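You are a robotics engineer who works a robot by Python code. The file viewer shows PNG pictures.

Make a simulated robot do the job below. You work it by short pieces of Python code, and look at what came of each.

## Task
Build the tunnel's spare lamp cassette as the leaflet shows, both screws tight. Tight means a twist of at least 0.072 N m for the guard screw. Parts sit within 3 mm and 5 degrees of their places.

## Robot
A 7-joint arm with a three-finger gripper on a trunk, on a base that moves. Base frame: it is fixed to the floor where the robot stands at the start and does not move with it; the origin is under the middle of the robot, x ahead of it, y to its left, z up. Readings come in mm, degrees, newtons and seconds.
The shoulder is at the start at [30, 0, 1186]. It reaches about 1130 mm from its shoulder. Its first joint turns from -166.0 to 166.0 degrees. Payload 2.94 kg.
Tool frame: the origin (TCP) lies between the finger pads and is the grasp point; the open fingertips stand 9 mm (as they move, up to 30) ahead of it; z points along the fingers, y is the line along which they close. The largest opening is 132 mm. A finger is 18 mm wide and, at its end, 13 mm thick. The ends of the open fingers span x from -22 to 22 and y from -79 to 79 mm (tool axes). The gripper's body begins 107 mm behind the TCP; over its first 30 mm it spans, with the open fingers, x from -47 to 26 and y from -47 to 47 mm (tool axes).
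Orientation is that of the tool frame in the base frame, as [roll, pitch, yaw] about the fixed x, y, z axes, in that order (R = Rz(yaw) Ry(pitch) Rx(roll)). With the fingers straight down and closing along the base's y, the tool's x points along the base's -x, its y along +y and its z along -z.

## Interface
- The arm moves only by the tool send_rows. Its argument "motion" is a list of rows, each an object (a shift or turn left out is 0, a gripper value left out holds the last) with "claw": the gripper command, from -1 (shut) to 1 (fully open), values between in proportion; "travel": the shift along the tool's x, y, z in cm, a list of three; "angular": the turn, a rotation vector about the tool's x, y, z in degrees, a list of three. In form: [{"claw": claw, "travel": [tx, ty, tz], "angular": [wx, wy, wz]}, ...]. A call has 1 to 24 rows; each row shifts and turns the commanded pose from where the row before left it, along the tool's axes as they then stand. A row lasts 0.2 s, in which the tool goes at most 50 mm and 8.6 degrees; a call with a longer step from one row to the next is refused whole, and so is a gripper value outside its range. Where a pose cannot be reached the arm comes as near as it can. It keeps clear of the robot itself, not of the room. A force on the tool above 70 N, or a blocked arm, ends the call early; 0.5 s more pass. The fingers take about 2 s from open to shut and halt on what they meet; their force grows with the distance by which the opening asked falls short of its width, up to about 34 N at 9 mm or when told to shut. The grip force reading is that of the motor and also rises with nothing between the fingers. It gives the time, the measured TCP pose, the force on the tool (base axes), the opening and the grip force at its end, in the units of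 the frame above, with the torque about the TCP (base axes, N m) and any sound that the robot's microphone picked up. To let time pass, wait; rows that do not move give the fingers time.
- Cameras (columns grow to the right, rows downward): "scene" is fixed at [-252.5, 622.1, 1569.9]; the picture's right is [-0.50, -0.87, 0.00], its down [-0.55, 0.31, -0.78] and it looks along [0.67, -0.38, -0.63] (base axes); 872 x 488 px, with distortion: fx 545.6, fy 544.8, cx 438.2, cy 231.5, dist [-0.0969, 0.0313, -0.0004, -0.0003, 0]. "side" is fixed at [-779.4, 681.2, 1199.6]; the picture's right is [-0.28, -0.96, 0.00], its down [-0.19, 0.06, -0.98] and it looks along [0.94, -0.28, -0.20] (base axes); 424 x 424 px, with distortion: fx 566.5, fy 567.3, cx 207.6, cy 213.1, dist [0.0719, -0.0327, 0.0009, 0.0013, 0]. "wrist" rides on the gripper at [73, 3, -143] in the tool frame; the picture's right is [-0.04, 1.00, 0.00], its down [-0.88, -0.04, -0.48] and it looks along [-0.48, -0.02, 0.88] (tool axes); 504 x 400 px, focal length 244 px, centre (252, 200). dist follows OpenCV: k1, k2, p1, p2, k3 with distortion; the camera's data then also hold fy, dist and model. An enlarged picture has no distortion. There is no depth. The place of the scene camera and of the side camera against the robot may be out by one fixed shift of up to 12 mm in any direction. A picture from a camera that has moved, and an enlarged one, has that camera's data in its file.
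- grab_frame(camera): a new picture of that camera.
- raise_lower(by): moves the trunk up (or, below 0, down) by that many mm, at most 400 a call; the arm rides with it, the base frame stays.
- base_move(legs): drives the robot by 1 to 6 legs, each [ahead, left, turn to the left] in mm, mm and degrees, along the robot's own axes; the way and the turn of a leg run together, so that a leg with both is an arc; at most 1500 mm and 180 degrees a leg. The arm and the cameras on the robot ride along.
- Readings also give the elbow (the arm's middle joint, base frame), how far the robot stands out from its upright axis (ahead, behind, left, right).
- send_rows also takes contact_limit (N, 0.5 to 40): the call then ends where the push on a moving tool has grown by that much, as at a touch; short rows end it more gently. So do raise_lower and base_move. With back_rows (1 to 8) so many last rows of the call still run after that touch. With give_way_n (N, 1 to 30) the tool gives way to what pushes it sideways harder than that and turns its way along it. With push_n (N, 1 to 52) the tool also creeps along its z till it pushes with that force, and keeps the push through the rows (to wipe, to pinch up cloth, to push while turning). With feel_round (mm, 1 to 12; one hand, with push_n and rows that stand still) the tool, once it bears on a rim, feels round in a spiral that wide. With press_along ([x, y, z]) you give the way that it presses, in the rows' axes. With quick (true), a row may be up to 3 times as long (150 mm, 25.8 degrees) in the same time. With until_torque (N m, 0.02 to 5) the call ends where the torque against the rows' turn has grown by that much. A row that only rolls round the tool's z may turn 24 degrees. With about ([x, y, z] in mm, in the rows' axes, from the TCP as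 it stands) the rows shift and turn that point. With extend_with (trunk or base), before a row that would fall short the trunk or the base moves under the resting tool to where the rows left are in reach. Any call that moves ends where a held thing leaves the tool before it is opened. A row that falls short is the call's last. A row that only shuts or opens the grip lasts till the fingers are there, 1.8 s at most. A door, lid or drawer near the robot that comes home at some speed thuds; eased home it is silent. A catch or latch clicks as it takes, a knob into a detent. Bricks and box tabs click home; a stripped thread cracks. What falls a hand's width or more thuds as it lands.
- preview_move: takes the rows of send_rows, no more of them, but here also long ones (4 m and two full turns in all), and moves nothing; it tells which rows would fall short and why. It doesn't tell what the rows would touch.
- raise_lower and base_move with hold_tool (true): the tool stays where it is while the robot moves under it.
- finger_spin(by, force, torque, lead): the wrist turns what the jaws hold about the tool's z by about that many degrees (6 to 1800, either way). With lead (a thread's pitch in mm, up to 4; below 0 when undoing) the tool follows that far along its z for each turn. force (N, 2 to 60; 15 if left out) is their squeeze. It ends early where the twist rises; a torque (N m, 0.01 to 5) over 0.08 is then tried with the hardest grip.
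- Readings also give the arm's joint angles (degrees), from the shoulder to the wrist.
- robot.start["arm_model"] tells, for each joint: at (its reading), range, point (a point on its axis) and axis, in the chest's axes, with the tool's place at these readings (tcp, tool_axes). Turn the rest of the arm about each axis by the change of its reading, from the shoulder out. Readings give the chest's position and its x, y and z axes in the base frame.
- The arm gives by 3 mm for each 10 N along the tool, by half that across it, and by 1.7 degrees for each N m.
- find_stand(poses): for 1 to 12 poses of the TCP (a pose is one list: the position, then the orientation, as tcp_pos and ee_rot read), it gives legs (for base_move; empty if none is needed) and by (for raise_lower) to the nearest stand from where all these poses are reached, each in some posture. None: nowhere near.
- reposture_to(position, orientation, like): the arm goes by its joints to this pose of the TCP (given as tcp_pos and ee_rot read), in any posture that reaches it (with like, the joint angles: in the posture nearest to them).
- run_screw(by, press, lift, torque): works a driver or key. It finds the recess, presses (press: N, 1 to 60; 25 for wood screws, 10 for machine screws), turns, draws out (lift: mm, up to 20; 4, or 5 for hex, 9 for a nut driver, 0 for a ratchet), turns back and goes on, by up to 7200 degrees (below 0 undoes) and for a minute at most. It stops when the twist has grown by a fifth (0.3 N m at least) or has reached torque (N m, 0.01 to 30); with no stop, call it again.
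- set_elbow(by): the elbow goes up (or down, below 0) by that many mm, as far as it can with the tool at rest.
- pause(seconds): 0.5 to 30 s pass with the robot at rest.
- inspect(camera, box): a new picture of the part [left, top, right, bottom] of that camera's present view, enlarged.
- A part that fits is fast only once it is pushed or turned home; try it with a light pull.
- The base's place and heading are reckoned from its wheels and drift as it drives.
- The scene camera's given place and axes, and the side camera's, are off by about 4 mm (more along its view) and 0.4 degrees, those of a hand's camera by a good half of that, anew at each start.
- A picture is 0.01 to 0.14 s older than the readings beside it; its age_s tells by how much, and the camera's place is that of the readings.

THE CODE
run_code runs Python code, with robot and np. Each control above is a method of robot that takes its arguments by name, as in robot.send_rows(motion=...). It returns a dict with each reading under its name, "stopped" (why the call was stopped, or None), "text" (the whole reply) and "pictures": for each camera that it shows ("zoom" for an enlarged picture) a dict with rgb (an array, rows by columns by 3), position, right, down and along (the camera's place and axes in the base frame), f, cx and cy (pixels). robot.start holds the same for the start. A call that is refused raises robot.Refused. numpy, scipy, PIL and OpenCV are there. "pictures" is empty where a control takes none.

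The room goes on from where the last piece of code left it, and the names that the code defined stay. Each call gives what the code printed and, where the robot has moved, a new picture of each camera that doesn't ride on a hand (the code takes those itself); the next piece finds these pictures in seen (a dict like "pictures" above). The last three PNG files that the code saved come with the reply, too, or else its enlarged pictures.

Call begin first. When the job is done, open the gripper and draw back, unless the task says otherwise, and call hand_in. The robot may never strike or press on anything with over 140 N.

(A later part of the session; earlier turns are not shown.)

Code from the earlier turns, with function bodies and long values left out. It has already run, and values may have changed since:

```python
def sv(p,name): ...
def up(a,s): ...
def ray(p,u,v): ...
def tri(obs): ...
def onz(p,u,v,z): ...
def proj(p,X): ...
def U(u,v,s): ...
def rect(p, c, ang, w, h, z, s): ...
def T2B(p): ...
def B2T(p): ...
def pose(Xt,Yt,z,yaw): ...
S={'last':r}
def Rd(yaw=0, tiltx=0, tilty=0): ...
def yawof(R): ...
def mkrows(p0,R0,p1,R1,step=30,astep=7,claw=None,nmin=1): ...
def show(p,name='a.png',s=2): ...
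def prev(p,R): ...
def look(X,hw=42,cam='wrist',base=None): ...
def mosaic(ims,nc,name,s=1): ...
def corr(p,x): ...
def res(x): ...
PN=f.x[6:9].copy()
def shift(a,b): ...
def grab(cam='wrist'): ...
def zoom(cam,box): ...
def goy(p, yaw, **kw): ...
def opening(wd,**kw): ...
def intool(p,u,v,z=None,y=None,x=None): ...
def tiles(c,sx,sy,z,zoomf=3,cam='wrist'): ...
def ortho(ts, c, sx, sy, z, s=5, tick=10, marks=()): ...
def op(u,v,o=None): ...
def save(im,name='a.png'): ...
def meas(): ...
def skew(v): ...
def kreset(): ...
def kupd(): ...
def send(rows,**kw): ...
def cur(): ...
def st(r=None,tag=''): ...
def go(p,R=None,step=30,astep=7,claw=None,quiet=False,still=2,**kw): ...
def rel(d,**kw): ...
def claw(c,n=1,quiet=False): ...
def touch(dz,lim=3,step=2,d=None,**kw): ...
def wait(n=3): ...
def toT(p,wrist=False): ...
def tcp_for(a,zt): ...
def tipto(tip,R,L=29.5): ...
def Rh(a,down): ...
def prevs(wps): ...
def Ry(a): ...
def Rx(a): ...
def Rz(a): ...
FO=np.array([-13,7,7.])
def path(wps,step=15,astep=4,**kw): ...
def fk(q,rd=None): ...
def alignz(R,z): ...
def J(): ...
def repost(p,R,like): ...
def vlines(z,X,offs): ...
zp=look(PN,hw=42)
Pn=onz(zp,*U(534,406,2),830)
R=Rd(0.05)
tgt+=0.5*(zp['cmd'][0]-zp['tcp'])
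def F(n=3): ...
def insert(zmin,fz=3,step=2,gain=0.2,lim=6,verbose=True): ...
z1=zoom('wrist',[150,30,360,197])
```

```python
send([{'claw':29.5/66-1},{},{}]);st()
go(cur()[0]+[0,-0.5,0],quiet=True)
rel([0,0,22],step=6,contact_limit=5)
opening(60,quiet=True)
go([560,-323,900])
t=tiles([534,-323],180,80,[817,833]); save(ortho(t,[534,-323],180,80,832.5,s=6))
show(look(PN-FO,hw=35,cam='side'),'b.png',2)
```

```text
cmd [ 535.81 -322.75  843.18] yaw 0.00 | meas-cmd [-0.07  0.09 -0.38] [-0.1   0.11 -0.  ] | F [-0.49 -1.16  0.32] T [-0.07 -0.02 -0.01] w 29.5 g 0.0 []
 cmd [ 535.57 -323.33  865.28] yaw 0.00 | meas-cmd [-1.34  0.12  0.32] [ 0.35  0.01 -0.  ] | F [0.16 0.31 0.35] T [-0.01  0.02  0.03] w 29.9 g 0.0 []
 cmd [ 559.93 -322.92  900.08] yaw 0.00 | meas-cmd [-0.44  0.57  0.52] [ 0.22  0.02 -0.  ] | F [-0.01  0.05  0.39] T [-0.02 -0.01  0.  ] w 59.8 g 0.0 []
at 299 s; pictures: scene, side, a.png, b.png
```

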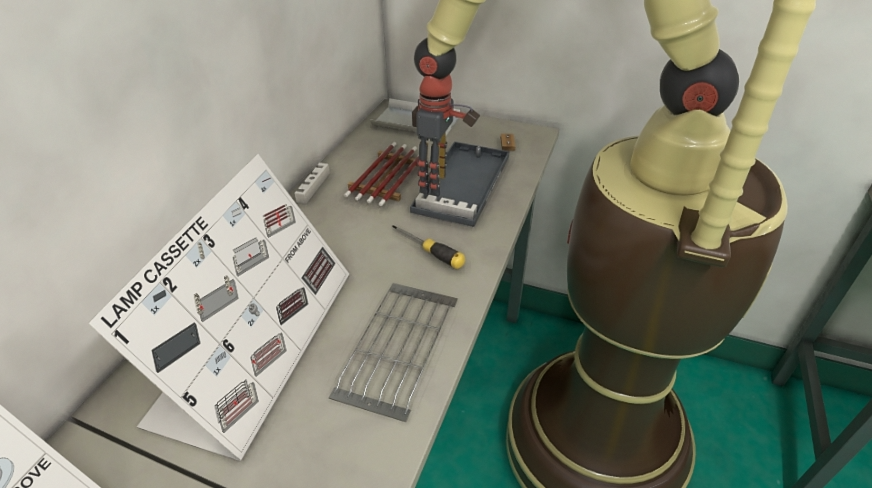

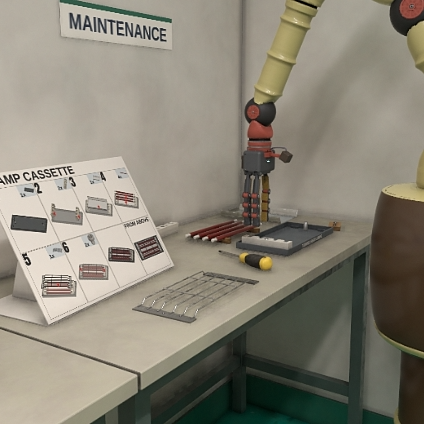

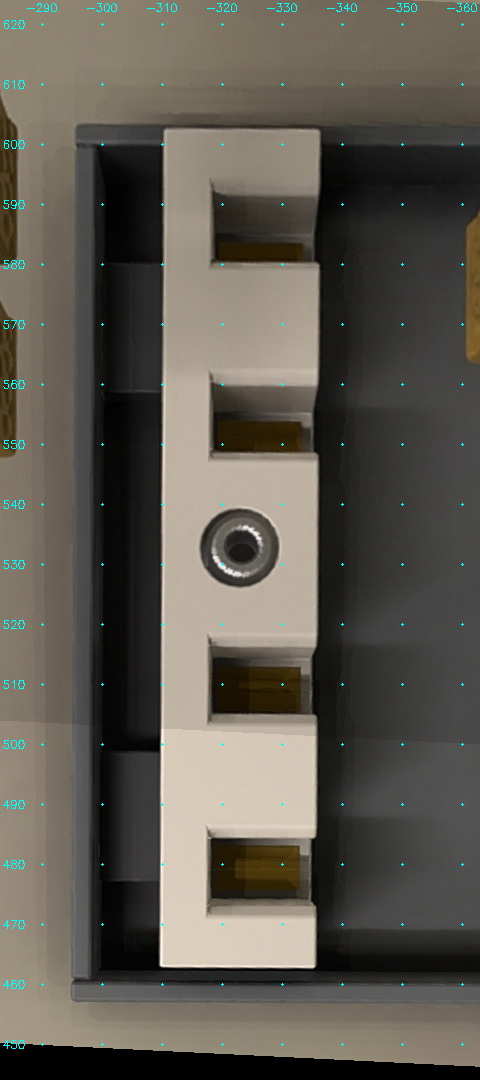

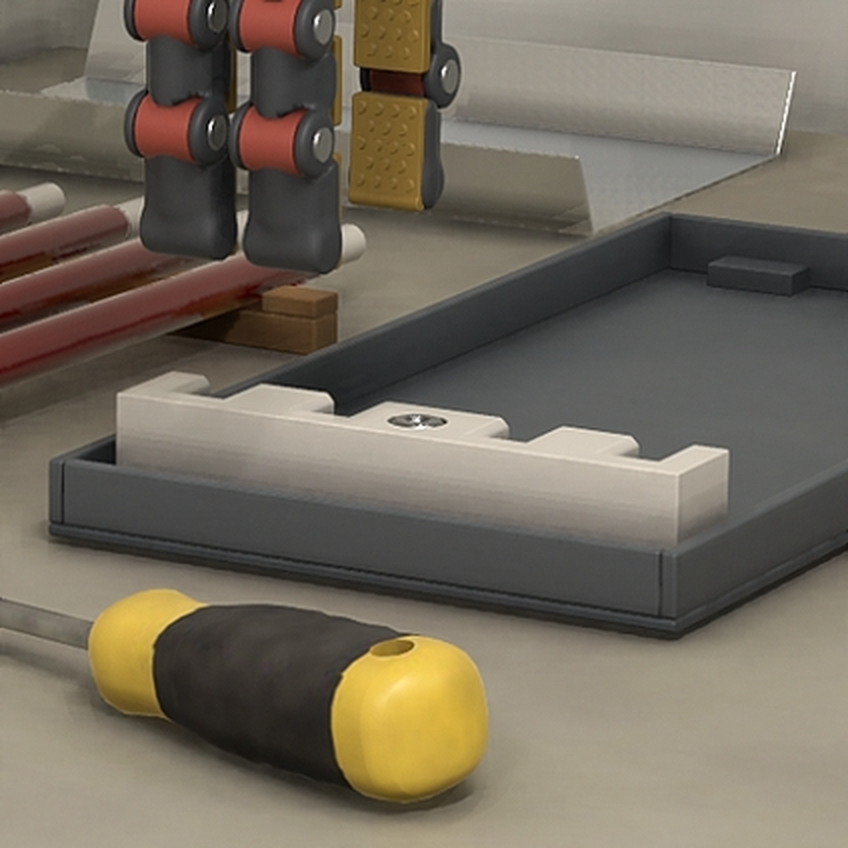

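```python
opening(42,quiet=True)
R=Rd(94.6)@Rx(7);B2=np.array([879.4,-312.2,800])
wps=[([650,-320,930],Rd(45)),([790,-312,930],Rd(94.6)),(tipto(B2+[-10,0,70],R),R)]
prevs(wps+[(tipto(B2+[0,0,8],R),R)]); path(wps,step=30,astep=7); print(J())
t=tiles([885,-312],110,180,[800,828]); save(ortho(t,[885,-312],110,180,828,s=6))
show(grab(),'b.png')
```

```text
every row is in reach
 cmd [ 866.37 -312.4   898.84] yaw 94.62 | meas-cmd [ 0.74 -0.07 -0.94] [ 0.11 -0.12 -0.02] | F [-0.07  0.04  0.42] T [-0.01 -0.02  0.  ] w 41.9 g 0.1 []
[ -1.9  57.1   1.5  69.6   0.7  44.4 -93.6]
at 306 s; pictures: scene, side, a.png, b.png
```

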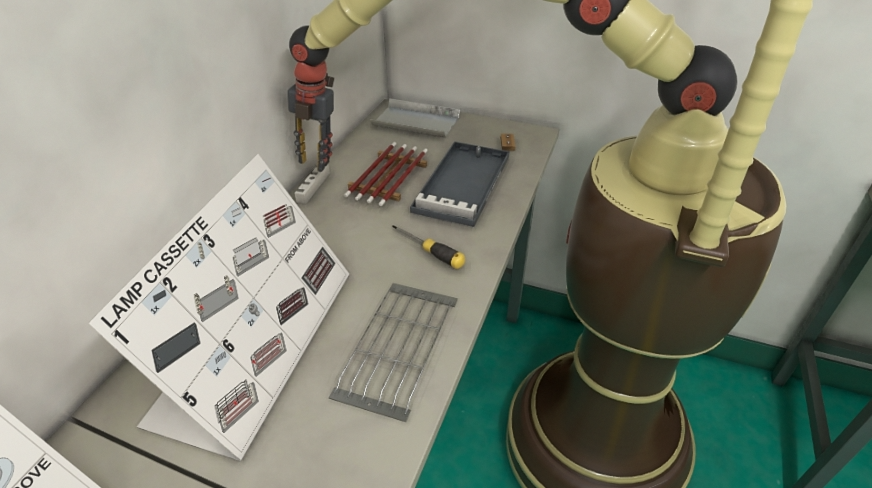

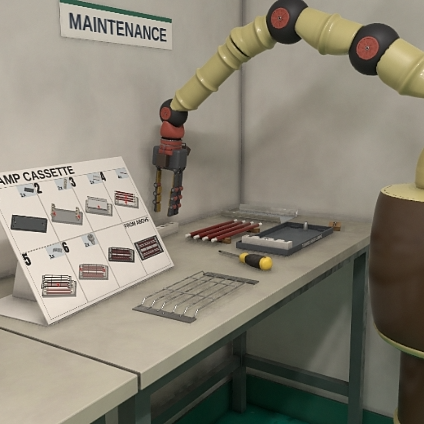

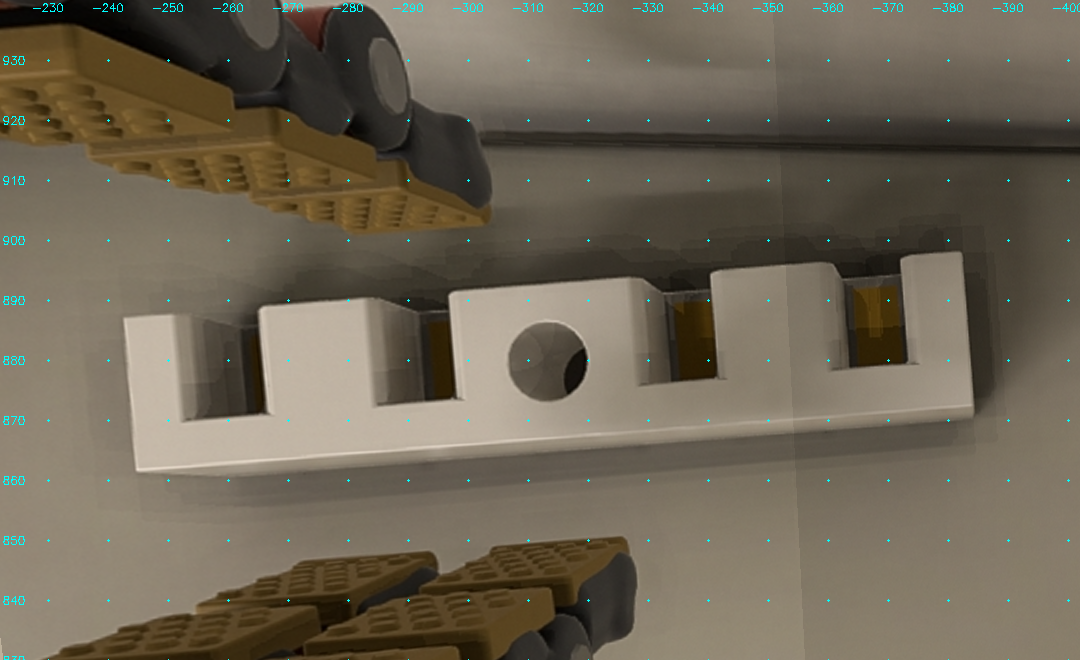

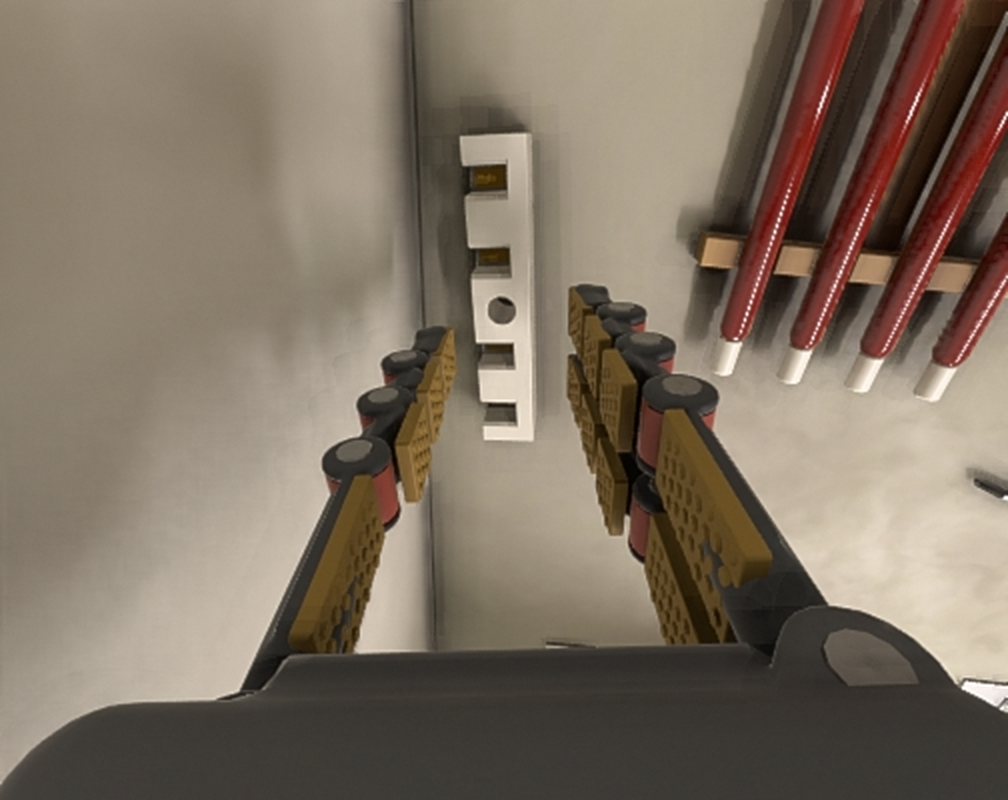

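```python
R=Rd(94.4)@Rx(7);B2=np.array([879.9,-312.5,800])
go(tipto(B2+[0,0,8],R),R,step=10,contact_limit=4)
send([{'claw':30/66-1},{},{'claw':24/66-1},{},{}]);st()
rel([0,0,2],quiet=True)
opening(19.5,n=2)
rel([0,0,3],step=2); wait(5)
z0=zoom('wrist',[150,30,360,197]);show(z0,'a.png',2)
show(look(B2-FO+[0,0,20],hw=35,cam='side'),'b.png',2)
```

```text
cmd [ 876.19 -312.36  836.97] yaw 94.44 | meas-cmd [-0.38  1.07 -0.97] [ 0.07 -0.11  0.15] | F [ 0.03  0.12 -0.56] T [ 0.01 -0.01  0.02] w 41.9 g 0.0 []
 cmd [ 876.22 -312.56  837.18] yaw 94.41 | meas-cmd [ 0.11 -0.6   0.82] [-0.12  0.08 -0.21] | F [ 0.48 -0.01  0.33] T [-0.04  0.02  0.01] w 27.5 g 12.2 []
 cmd [ 876.34 -312.67  838.88] yaw 94.35 | meas-cmd [ 0.53 -0.16 -0.38] [ 0.18 -0.03 -0.16] | F [-0.36  0.1   0.44] T [-0.12 -0.04  0.03] w 25.9 g 21.0 []
 cmd [ 876.25 -312.85  841.68] yaw 94.33 | meas-cmd [-0.5  -1.   -1.08] [ 0.07  0.05 -0.14] | F [-0.09 -0.39 -1.95] T [ 0.01  0.01 -0.01] w 25.9 g 20.6 []
 cmd [ 876.2  -312.98  841.51] yaw 94.32 | meas-cmd [-0.25 -0.78 -1.01] [ 0.07  0.04 -0.12] | F [-0.01 -0.02 -2.12] T [0.01 0.   0.01] w 25.9 g 20.8 []
at 315 s; pictures: scene, side, a.png, b.png
```

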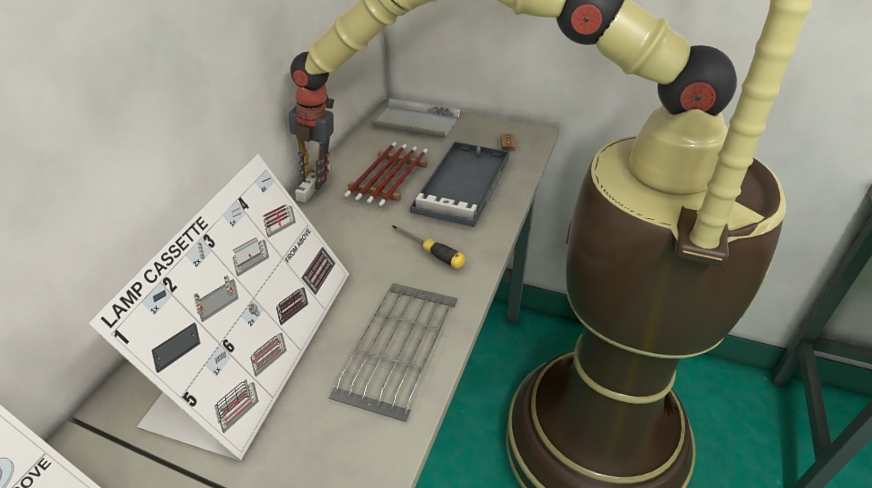

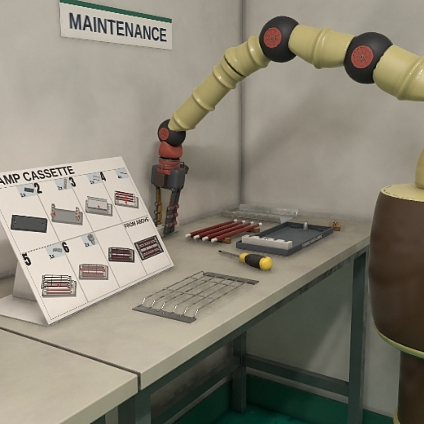

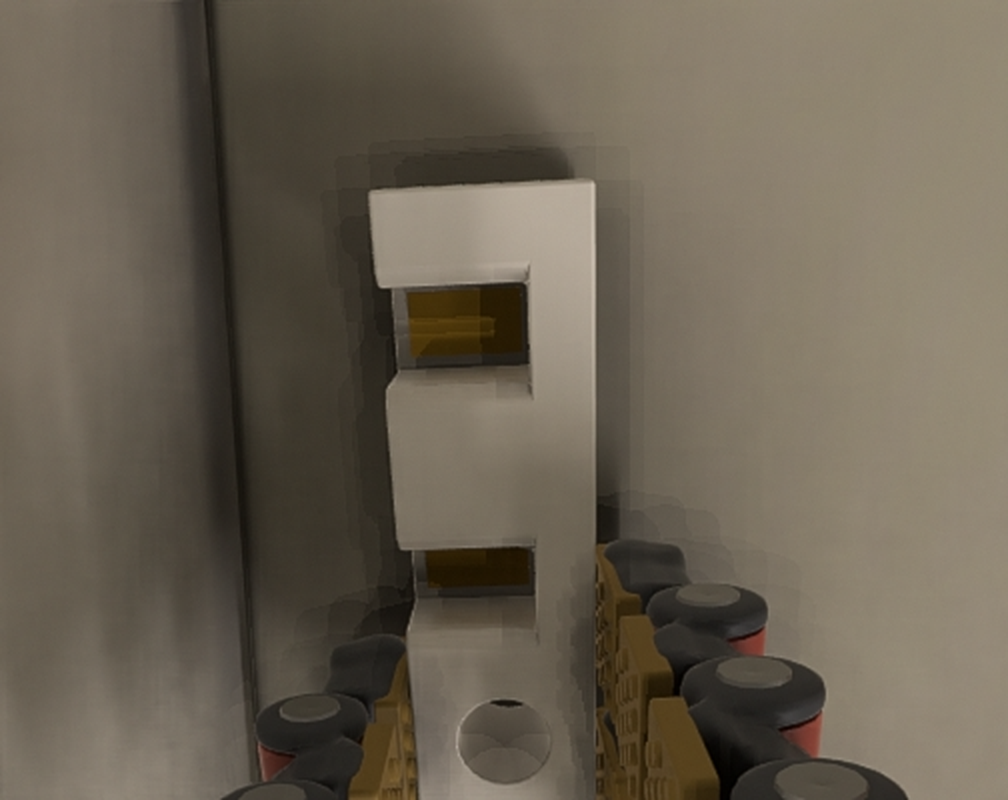

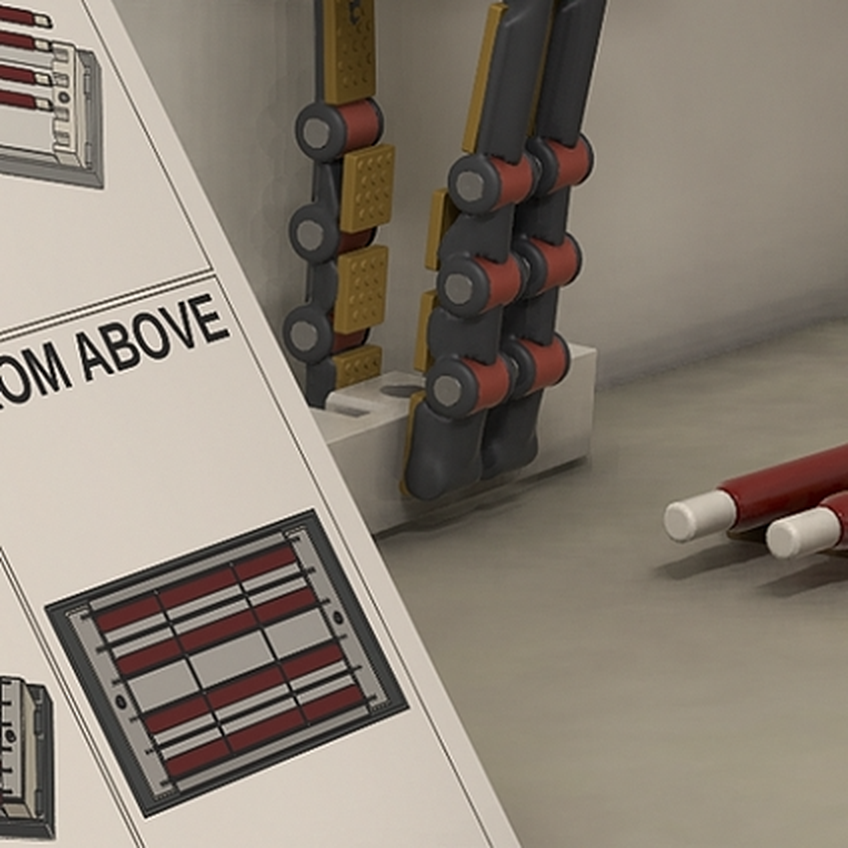

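```python
Q=np.array([745,-185,850.])
ok=path([([862,-312,850],Rd(94.4)@Rx(4)),([850,-190,850],Rd(90)),(Q,Rd(90)),(Q,Rd(0)),(Q,Rd(-90)),(Q,Rd(-135))],step=15,astep=6)
rel([0,0,-9],quiet=True); touch(12,lim=2.5,step=0.7); wait(3)
```

```text
cmd [ 744.26 -185.36  850.44] yaw -134.93 | meas-cmd [-0.89 -0.3   0.56] [-0.07  0.07  0.23] | F [-0.05  0.05 -1.51] T [-0.04 -0.02  0.01] w 25.9 g 21.6 []
 cmd [ 744.02 -185.38  837.8 ] yaw -134.90 | meas-cmd [ 0.85 -1.15  0.  ] [-0.06  0.05  0.2 ] | F [ 0.05  0.22 -0.9 ] T [ 0.04 -0.02  0.01] w 25.9 g 21.2 ["stopped in row 7: the force on the tool changed by as much as was asked; the commanded pose now lies on the row's line, as far along as the tool got"]
 cmd [ 744.17 -185.59  837.86] yaw -134.87 | meas-cmd [ 0.7  -0.94  0.04] [-0.05  0.05  0.27] | F [-0.18 -0.32 -0.72] T [0. 0. 0.] w 25.9 g 20.9 []
at 333 s; pictures: scene, side
```

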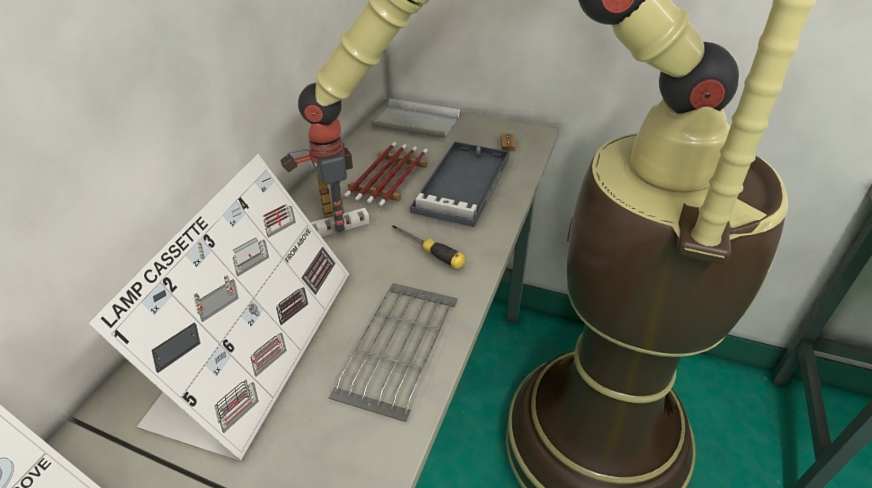

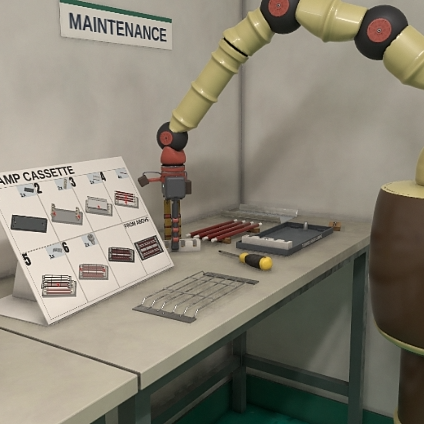

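```python
send([{'claw':29/66-1},{},{'claw':36/66-1},{},{}]);st()
p,R=cur();go([p[0],p[1],839.6]);opening(19.5,n=3)
rel([0,0,3.5],step=2); wait(4)
z0=zoom('wrist',[150,30,360,197])
wps=[(cur()[0]+[0,0,50],cur()[1]),([620,-250,893],Rd(-135)),([534,-420,893],Rd(-150)),([533,-510,880],Rd(-179.9))]
prevs(wps+[([533,-584,843],Rd(-180))])
path(wps,step=15,astep=5);print(J())
z1=zoom('wrist',[150,30,360,197])
mosaic([z0,z1],2,'a.png',1.6)
zp=look([533,-584,833],hw=42);show(zp,'b.png',2)
t=tiles([545,-565],150,120,[817]); save(ortho(t,[545,-565],150,120,819,s=7),'c.png')
```

```text
cmd [ 744.23 -185.75  837.88] yaw -134.91 | meas-cmd [ 0.29 -0.88  0.02] [ 0.02  0.11 -0.39] | F [-0.16 -0.06 -0.03] T [-0.01 -0.02  0.02] w 35.9 g 0.1 []
 cmd [ 744.34 -185.73  839.8 ] yaw -134.95 | meas-cmd [0.65 0.13 0.5 ] [ 0.01  0.1  -0.35] | F [ 0.32 -0.26 -0.27] T [ 0.03 -0.04 -0.01] w 35.9 g 0.0 []
 cmd [ 744.36 -185.73  839.97] yaw -135.00 | meas-cmd [ 0.09 -0.05  0.53] [ 0.2  -0.23 -0.4 ] | F [-0.14 -0.03  0.22] T [ 0.04 -0.01 -0.01] w 26.0 g 20.2 []
 cmd [ 744.25 -185.71  843.27] yaw -135.03 | meas-cmd [-0.68  0.13 -0.77] [ 0.18 -0.21 -0.37] | F [-0.17  0.03 -0.99] T [ 0.03  0.01 -0.03] w 26.0 g 20.4 []
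 cmd [ 744.17 -185.68  843.14] yaw -135.07 | meas-cmd [-0.53  0.18 -0.64] [ 0.17 -0.19 -0.33] | F [ 0.06  0.23 -1.92] T [-0.02  0.01  0.  ] w 26.0 g 19.8 []
every row is in reach
 cmd [ 533.62 -509.51  880.54] yaw -179.85 | meas-cmd [0.54 0.46 0.26] [-0.05  0.06  0.05] | F [-0.01 -0.   -1.83] T [ 0.01 -0.01  0.04] w 26.0 g 20.4 []
[ 20.5  23.   24.9 108.6  -0.1  23.3 159.1]
at 348 s; pictures: scene, side, a.png, b.png, c.png
```

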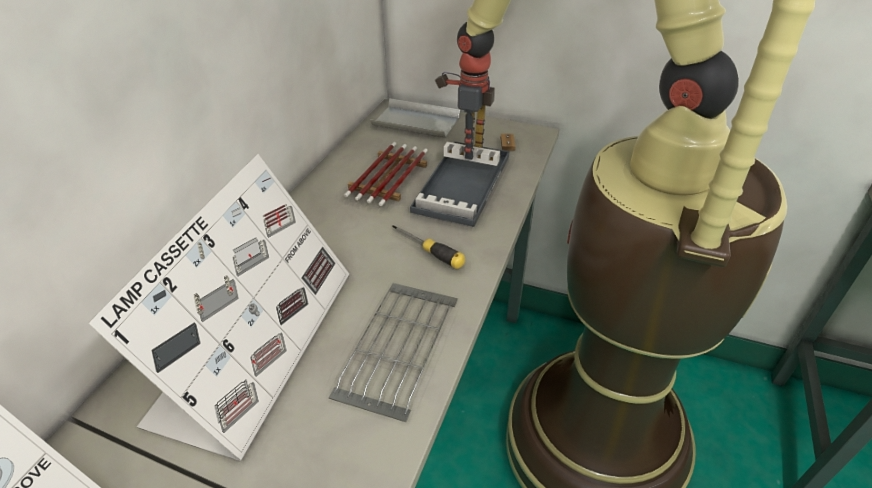

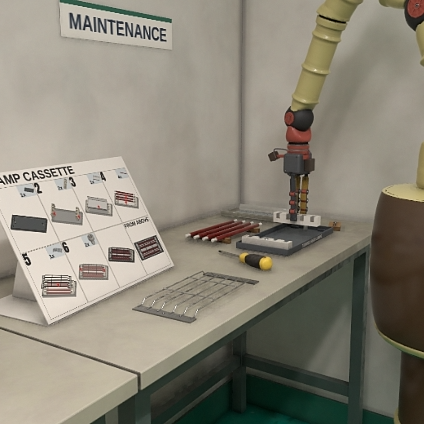

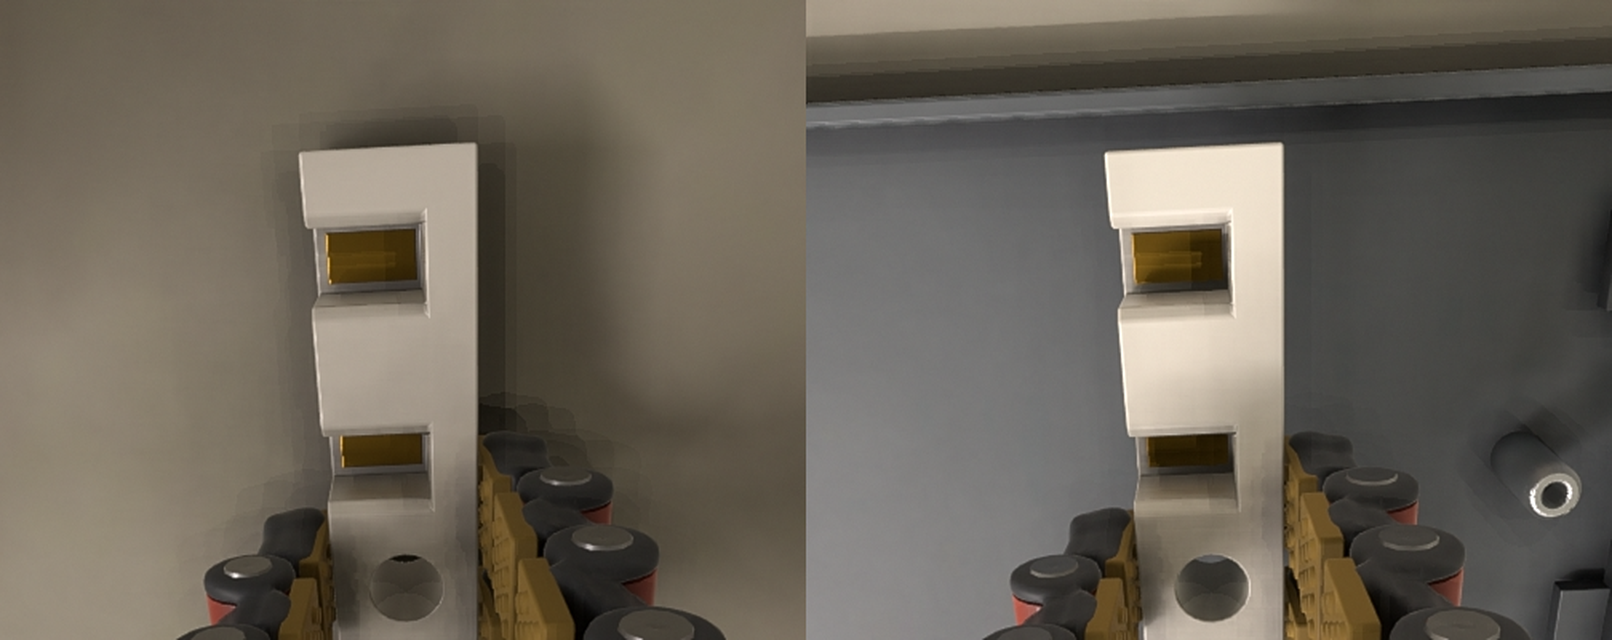

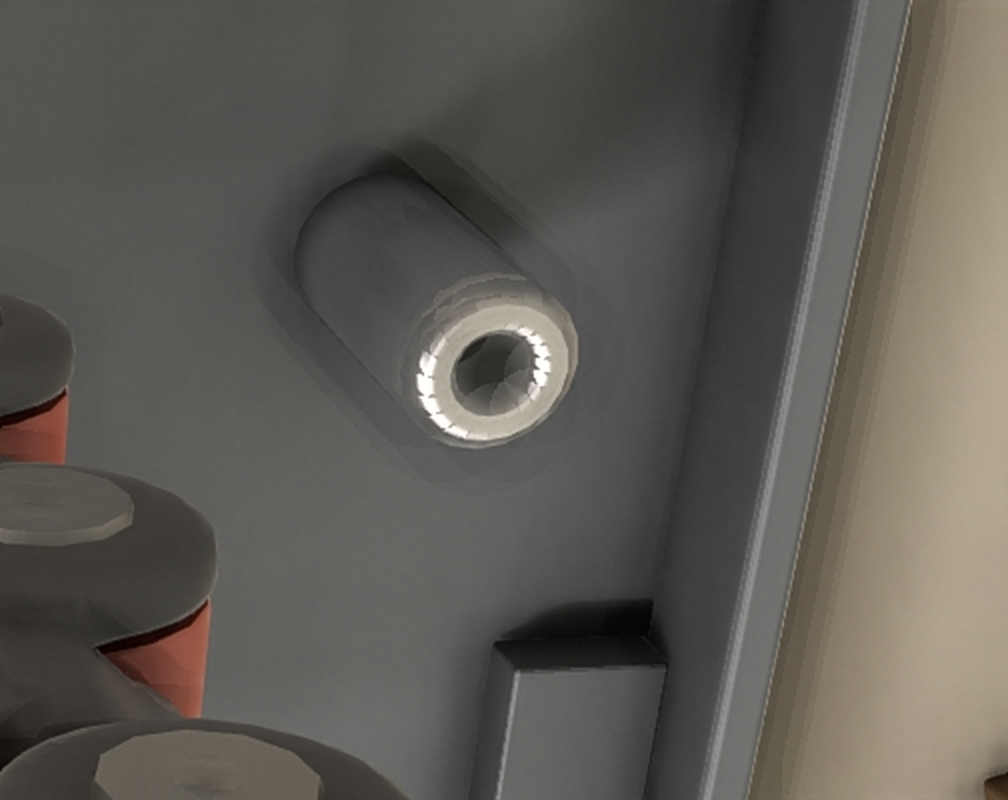

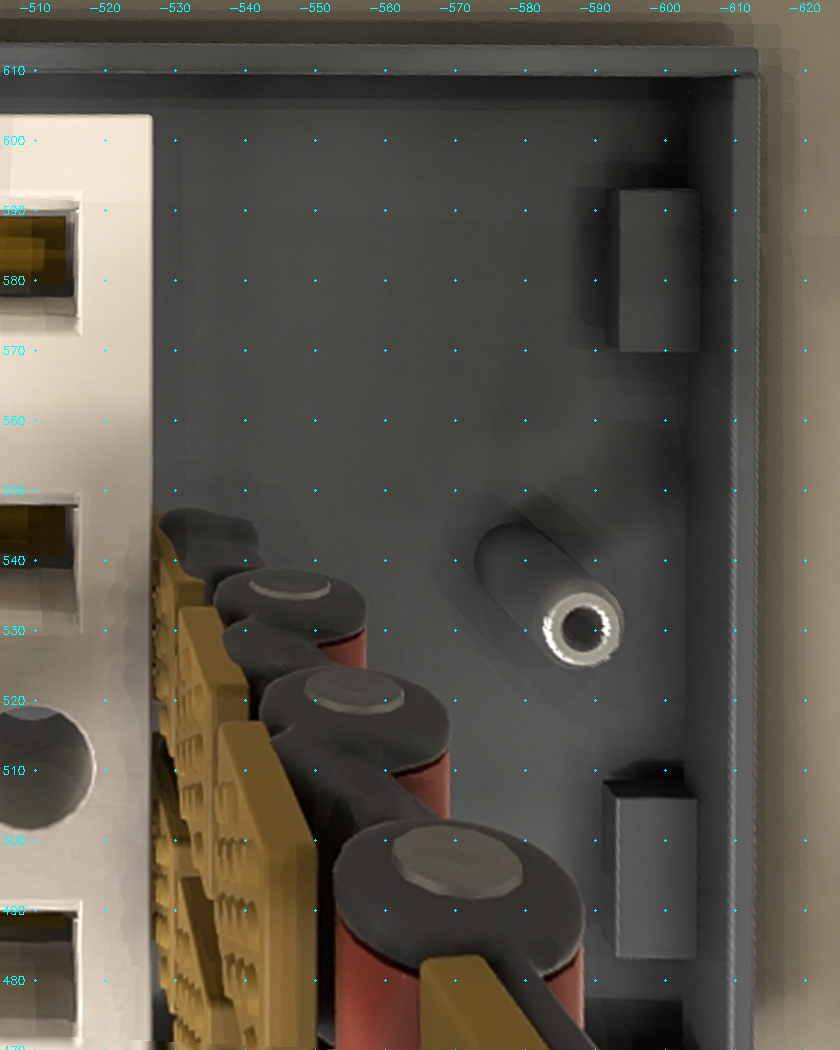

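```python
hh=intool(z1,*U(1212-806,588,1.6),z=11.5);print('hole',hh,intool(z1,*U(1105-806,153,1.6),z=11.5),intool(z1,*U(1283-806,143,1.6),z=11.5))
Pf=onz(zp,*U(493,372,2),833);print(Pf,zp['tcp'],zp['cmd'][0])
R=Rd(-180.13);tgt=Pf-R@np.array([hh[0],-0.3,0]);tgt+=0.5*(zp['cmd'][0]-zp['tcp'])
go([tgt[0],tgt[1],877],R,step=15); go([tgt[0],tgt[1],876],R)
touch(10,lim=3,step=0.8)
```

```text
hole [ 0.69 -0.15 11.5 ] [ 70.55 -12.67  11.5 ] [70.53 13.11 11.5 ]
[ 535.27 -582.86  833.  ] [ 533.17 -509.85  881.25] [ 533.62 -509.51  880.54]
 cmd [ 534.61 -583.25  876.63] yaw 179.84 | meas-cmd [-0.41 -0.89 -0.83] [ 0.06  0.09 -0.14] | F [-0.   -0.36 -1.9 ] T [-0.02 -0.02 -0.03] w 26.0 g 21.1 []
 cmd [ 534.92 -583.29  875.91] yaw 179.86 | meas-cmd [ 0.44 -1.17 -0.21] [ 0.17  0.09 -0.16] | F [-0.09  0.28 -1.79] T [ 0.   -0.01  0.  ] w 26.0 g 20.3 []
 cmd [ 534.92 -583.29  871.1 ] yaw 179.86 | meas-cmd [-0.28 -0.17  0.  ] [ 0.27  0.09 -0.16] | F [ 0.49  1.68 -2.4 ] T [ 0.07 -0.03  0.01] w 26.0 g 20.4 ["stopped in row 8: the force on the tool changed by as much as was asked; the commanded pose now lies on the row's line, as far along as the tool got"]
at 353 s; pictures: scene, side
```

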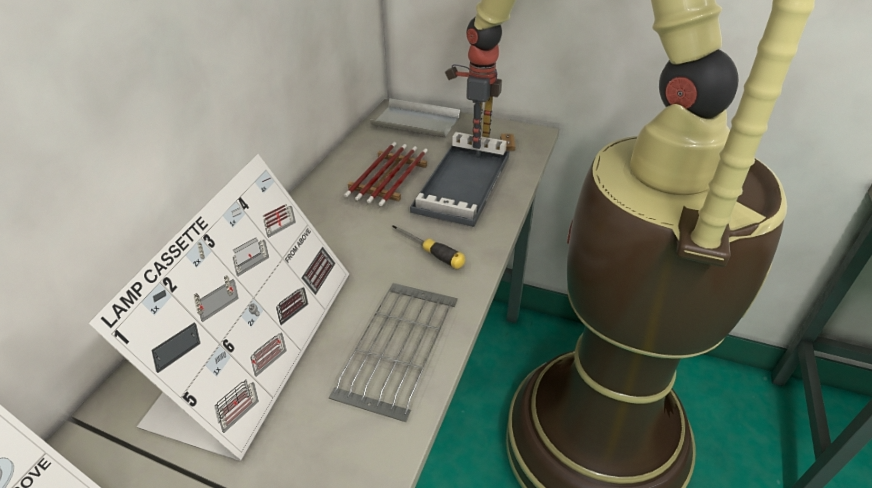

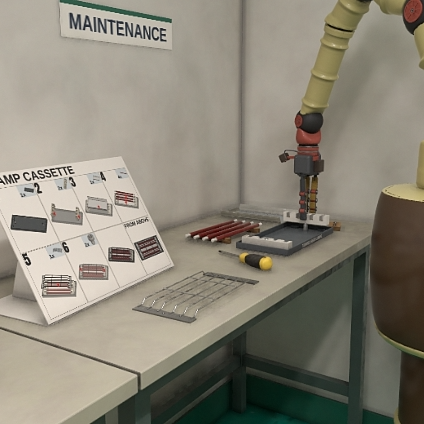

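```python
insert(840,fz=1.0,step=2.2)
z1=zoom('wrist',[150,30,360,197]);show(z1,'a.png',2)
```

```text
[ 534.85 -583.32  871.15] [ 0.47  1.65 -2.83] [ 0.08 -0.04 -0.05]
[ 534.69 -582.85  868.84] [-0.08  0.14 -1.88] [ 0.01 -0.02  0.01]
[ 534.93 -582.88  866.66] [-0.33 -0.05 -1.91] [ 0.03 -0.03  0.03]
[ 534.86 -582.96  865.37] [ 0.26  0.14 -1.51] [0.   0.   0.03]
[ 534.87 -582.85  863.06] [ 0.51 -0.18 -1.89] [-0.   -0.04  0.02]
[ 535.12 -583.05  861.16] [ 1.07  0.21 -1.82] [ 0.02 -0.01 -0.01]
[ 535.16 -583.11  858.96] [ 0.08  0.26 -2.09] [0.02 0.01 0.  ]
[ 535.13 -583.23  856.85] [ 1.31 -0.06 -2.25] [-0.   -0.06  0.  ]
[ 535.09 -583.31  855.14] [ 1.36 -0.16 -1.65] [ 0.02 -0.06  0.01]
[ 535.72 -583.09  852.85] [-0.12 -0.15 -1.86] [-0.02 -0.01  0.01]
[ 535.81 -583.16  850.61] [-0.05  0.29 -1.81] [ 0.02 -0.01  0.  ]
[ 535.65 -583.22  848.47] [ 0.3  -0.25 -2.16] [-0.03 -0.    0.02]
[ 535.23 -583.41  846.47] [-1.52 -0.72 -1.57] [0.02 0.05 0.01]
[ 535.3  -583.56  844.61] [-0.66  2.73 -1.43] [0.03 0.03 0.02]
[ 535.13 -583.18  842.73] [-0.02  0.18  3.61] [-0.07 -0.13  0.  ]
at 376 s; pictures: scene, side, a.png
```

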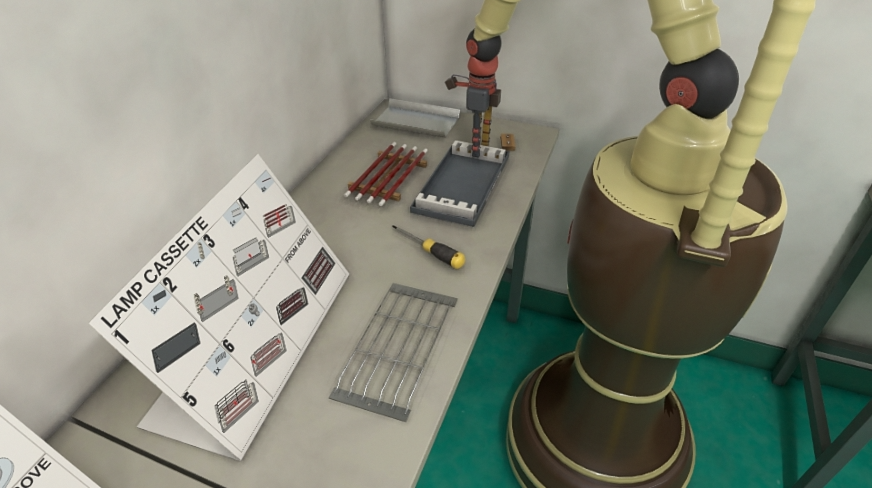

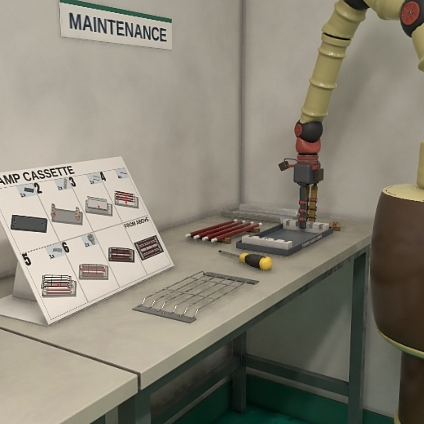

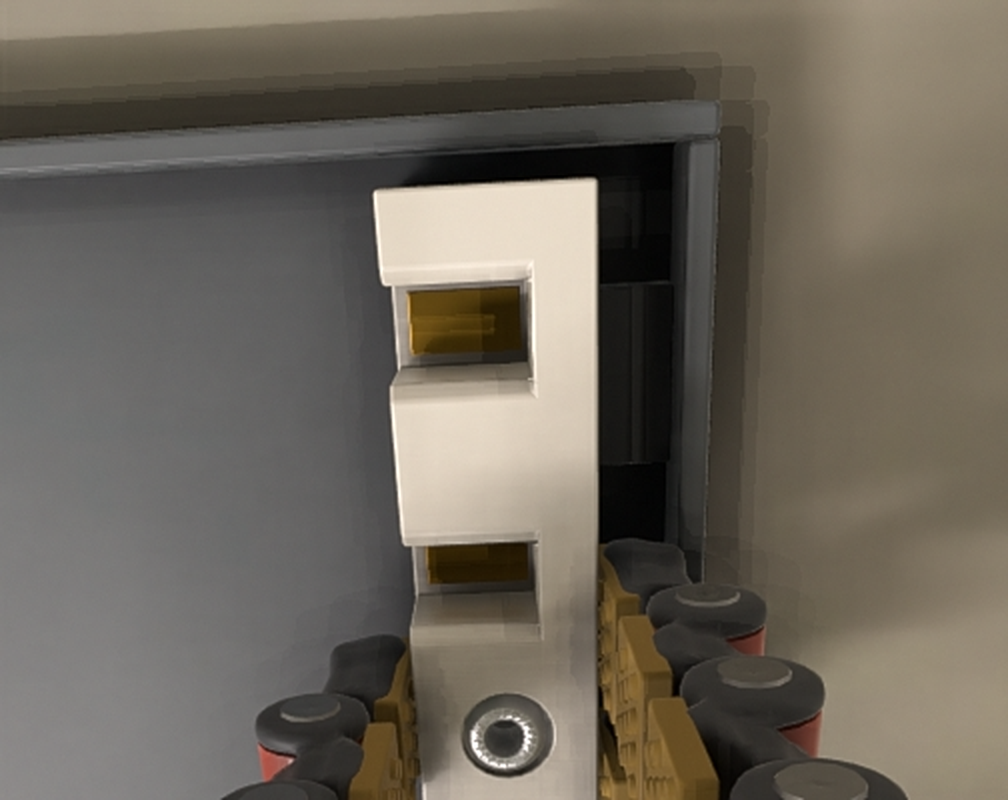

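```python
rel([0,0,0.7],quiet=True)
send([{'claw':29.5/66-1},{},{}]);st()
go(cur()[0]+[0,0.5,0],quiet=True)
rel([0,0,22],step=6,contact_limit=5)
opening(90,quiet=True)
path([([533,-583,930],Rd(-150)),([560,-583,930],Rd(-60)),([560,-583,900],Rd(0))],step=30,astep=8)
t=tiles([534,-583],180,80,[817,833]); save(ortho(t,[534,-583],180,80,832.5,s=6))
go([760,-720,980],Rd(0))
vr1=grab();show(vr1,'b.png')
zr=look([790,-750,810]-FO,hw=72,cam='scene');show(zr,'c.png',1.6)
```

```text
cmd [ 535.1  -583.32  843.62] yaw 179.72 | meas-cmd [-0.16  2.09  1.38] [-0.13 -0.14  0.08] | F [0.35 0.45 3.16] T [-0.08 -0.01  0.02] w 29.7 g 0.1 []
 cmd [ 535.08 -582.62  865.48] yaw 179.72 | meas-cmd [-0.11  1.1  -0.78] [-0.12 -0.13  0.08] | F [0.1  0.21 0.67] T [ 0.02  0.04 -0.02] w 29.7 g 0.0 []
 cmd [ 560.15 -582.8   899.48] yaw 0.09 | meas-cmd [ 0.11  0.16 -0.38] [-0.07 -0.09  0.01] | F [0.24 0.15 0.01] T [-0.02  0.01 -0.05] w 89.5 g 0.1 []
 cmd [ 760.49 -719.56  980.15] yaw 0.06 | meas-cmd [0.53 0.31 0.15] [-0.07 -0.    0.04] | F [ 0.1  -0.14  0.12] T [-0.    0.01  0.05] w 89.5 g 0.0 []
at 391 s; pictures: scene, side, a.png, b.png, c.png
```

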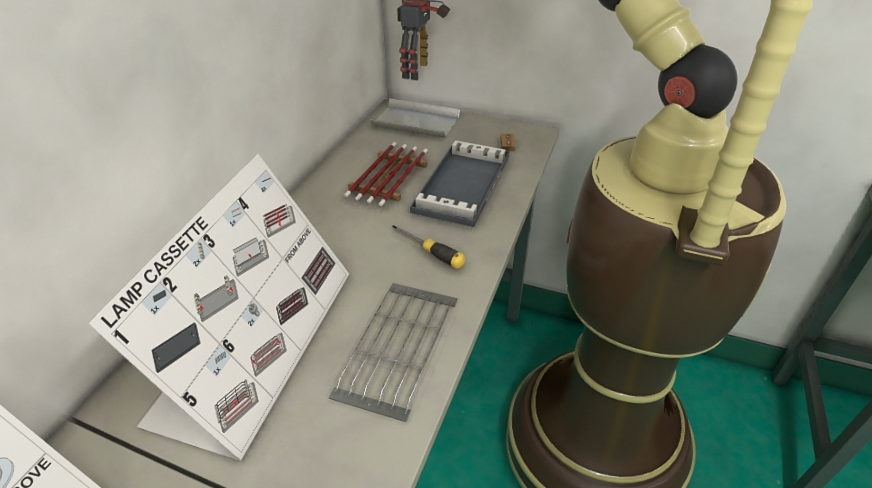

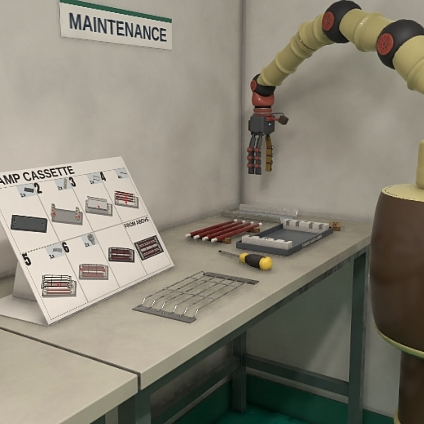

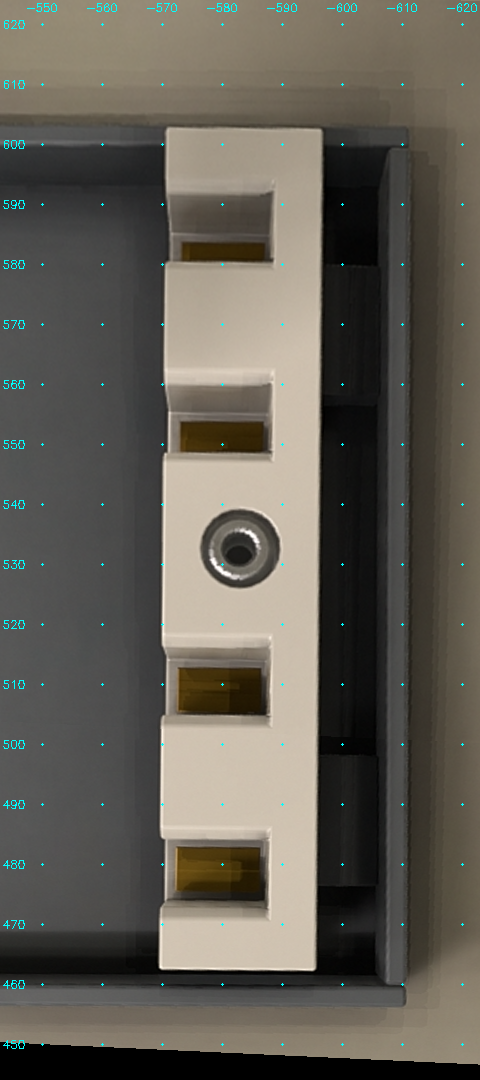

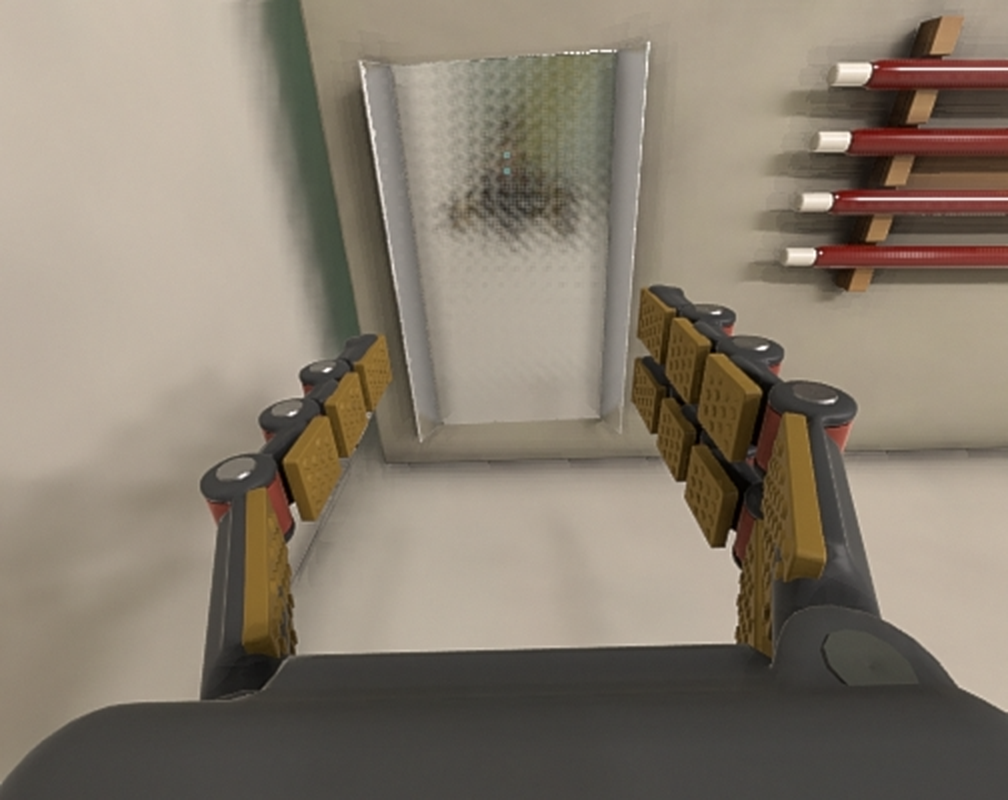

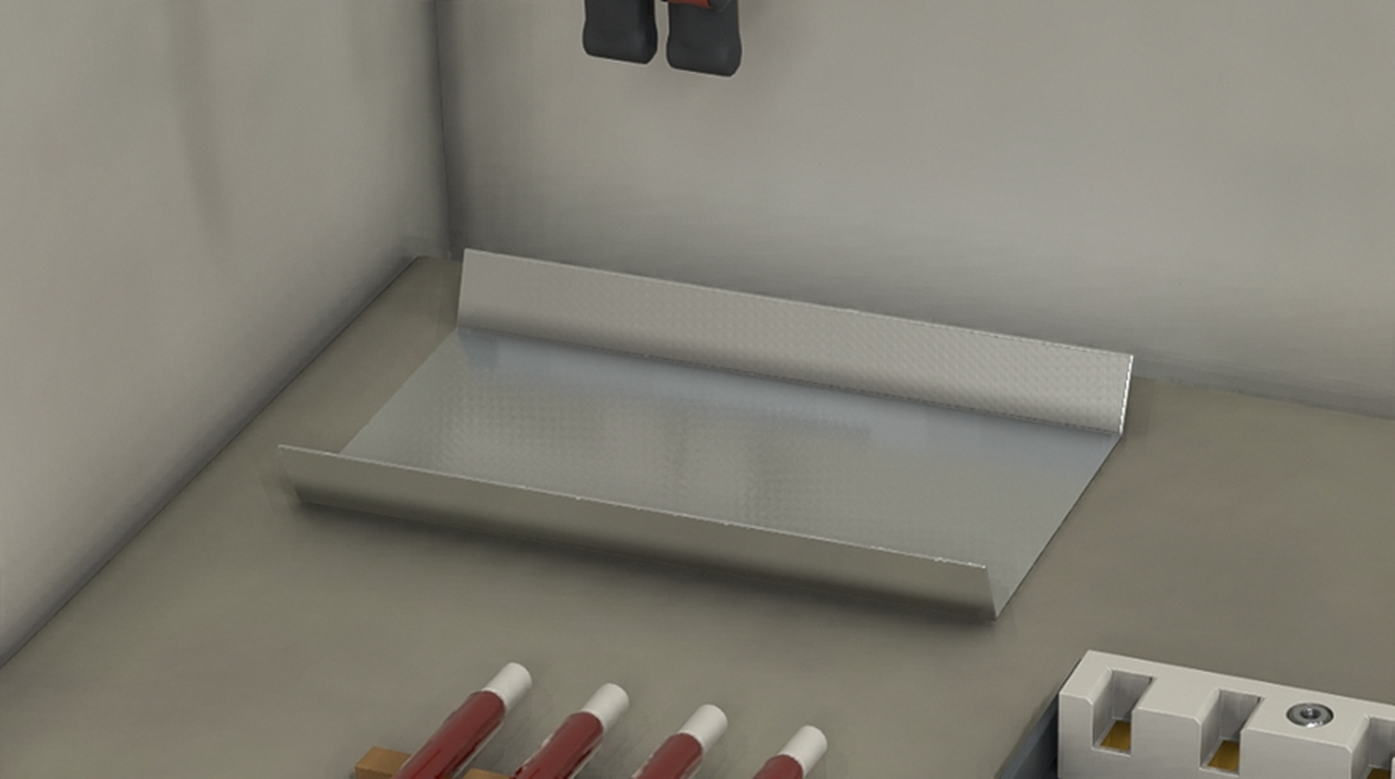

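```python
za1=zoom('wrist',[160,0,340,143]);za2=zoom('wrist',[180,150,330,269])
opening(132,quiet=True)
go([600,-735,900],Rd(0)@Ry(-15))
vr2=grab()
b=look([665,-735,810],hw=110)
mosaic([za1,za2],2,'a.png',1.7);show(b,'b.png',2.5)
```

```text
cmd [ 599.72 -735.77  899.38] yaw 0.07 | meas-cmd [-0.56 -1.04 -0.98] [0.01 0.11 0.13] | F [-0.43 -0.01 -0.41] T [-0.02 -0.02  0.02] w 132.1 g 0.0 []
at 395 s; pictures: scene, side, a.png, b.png
```

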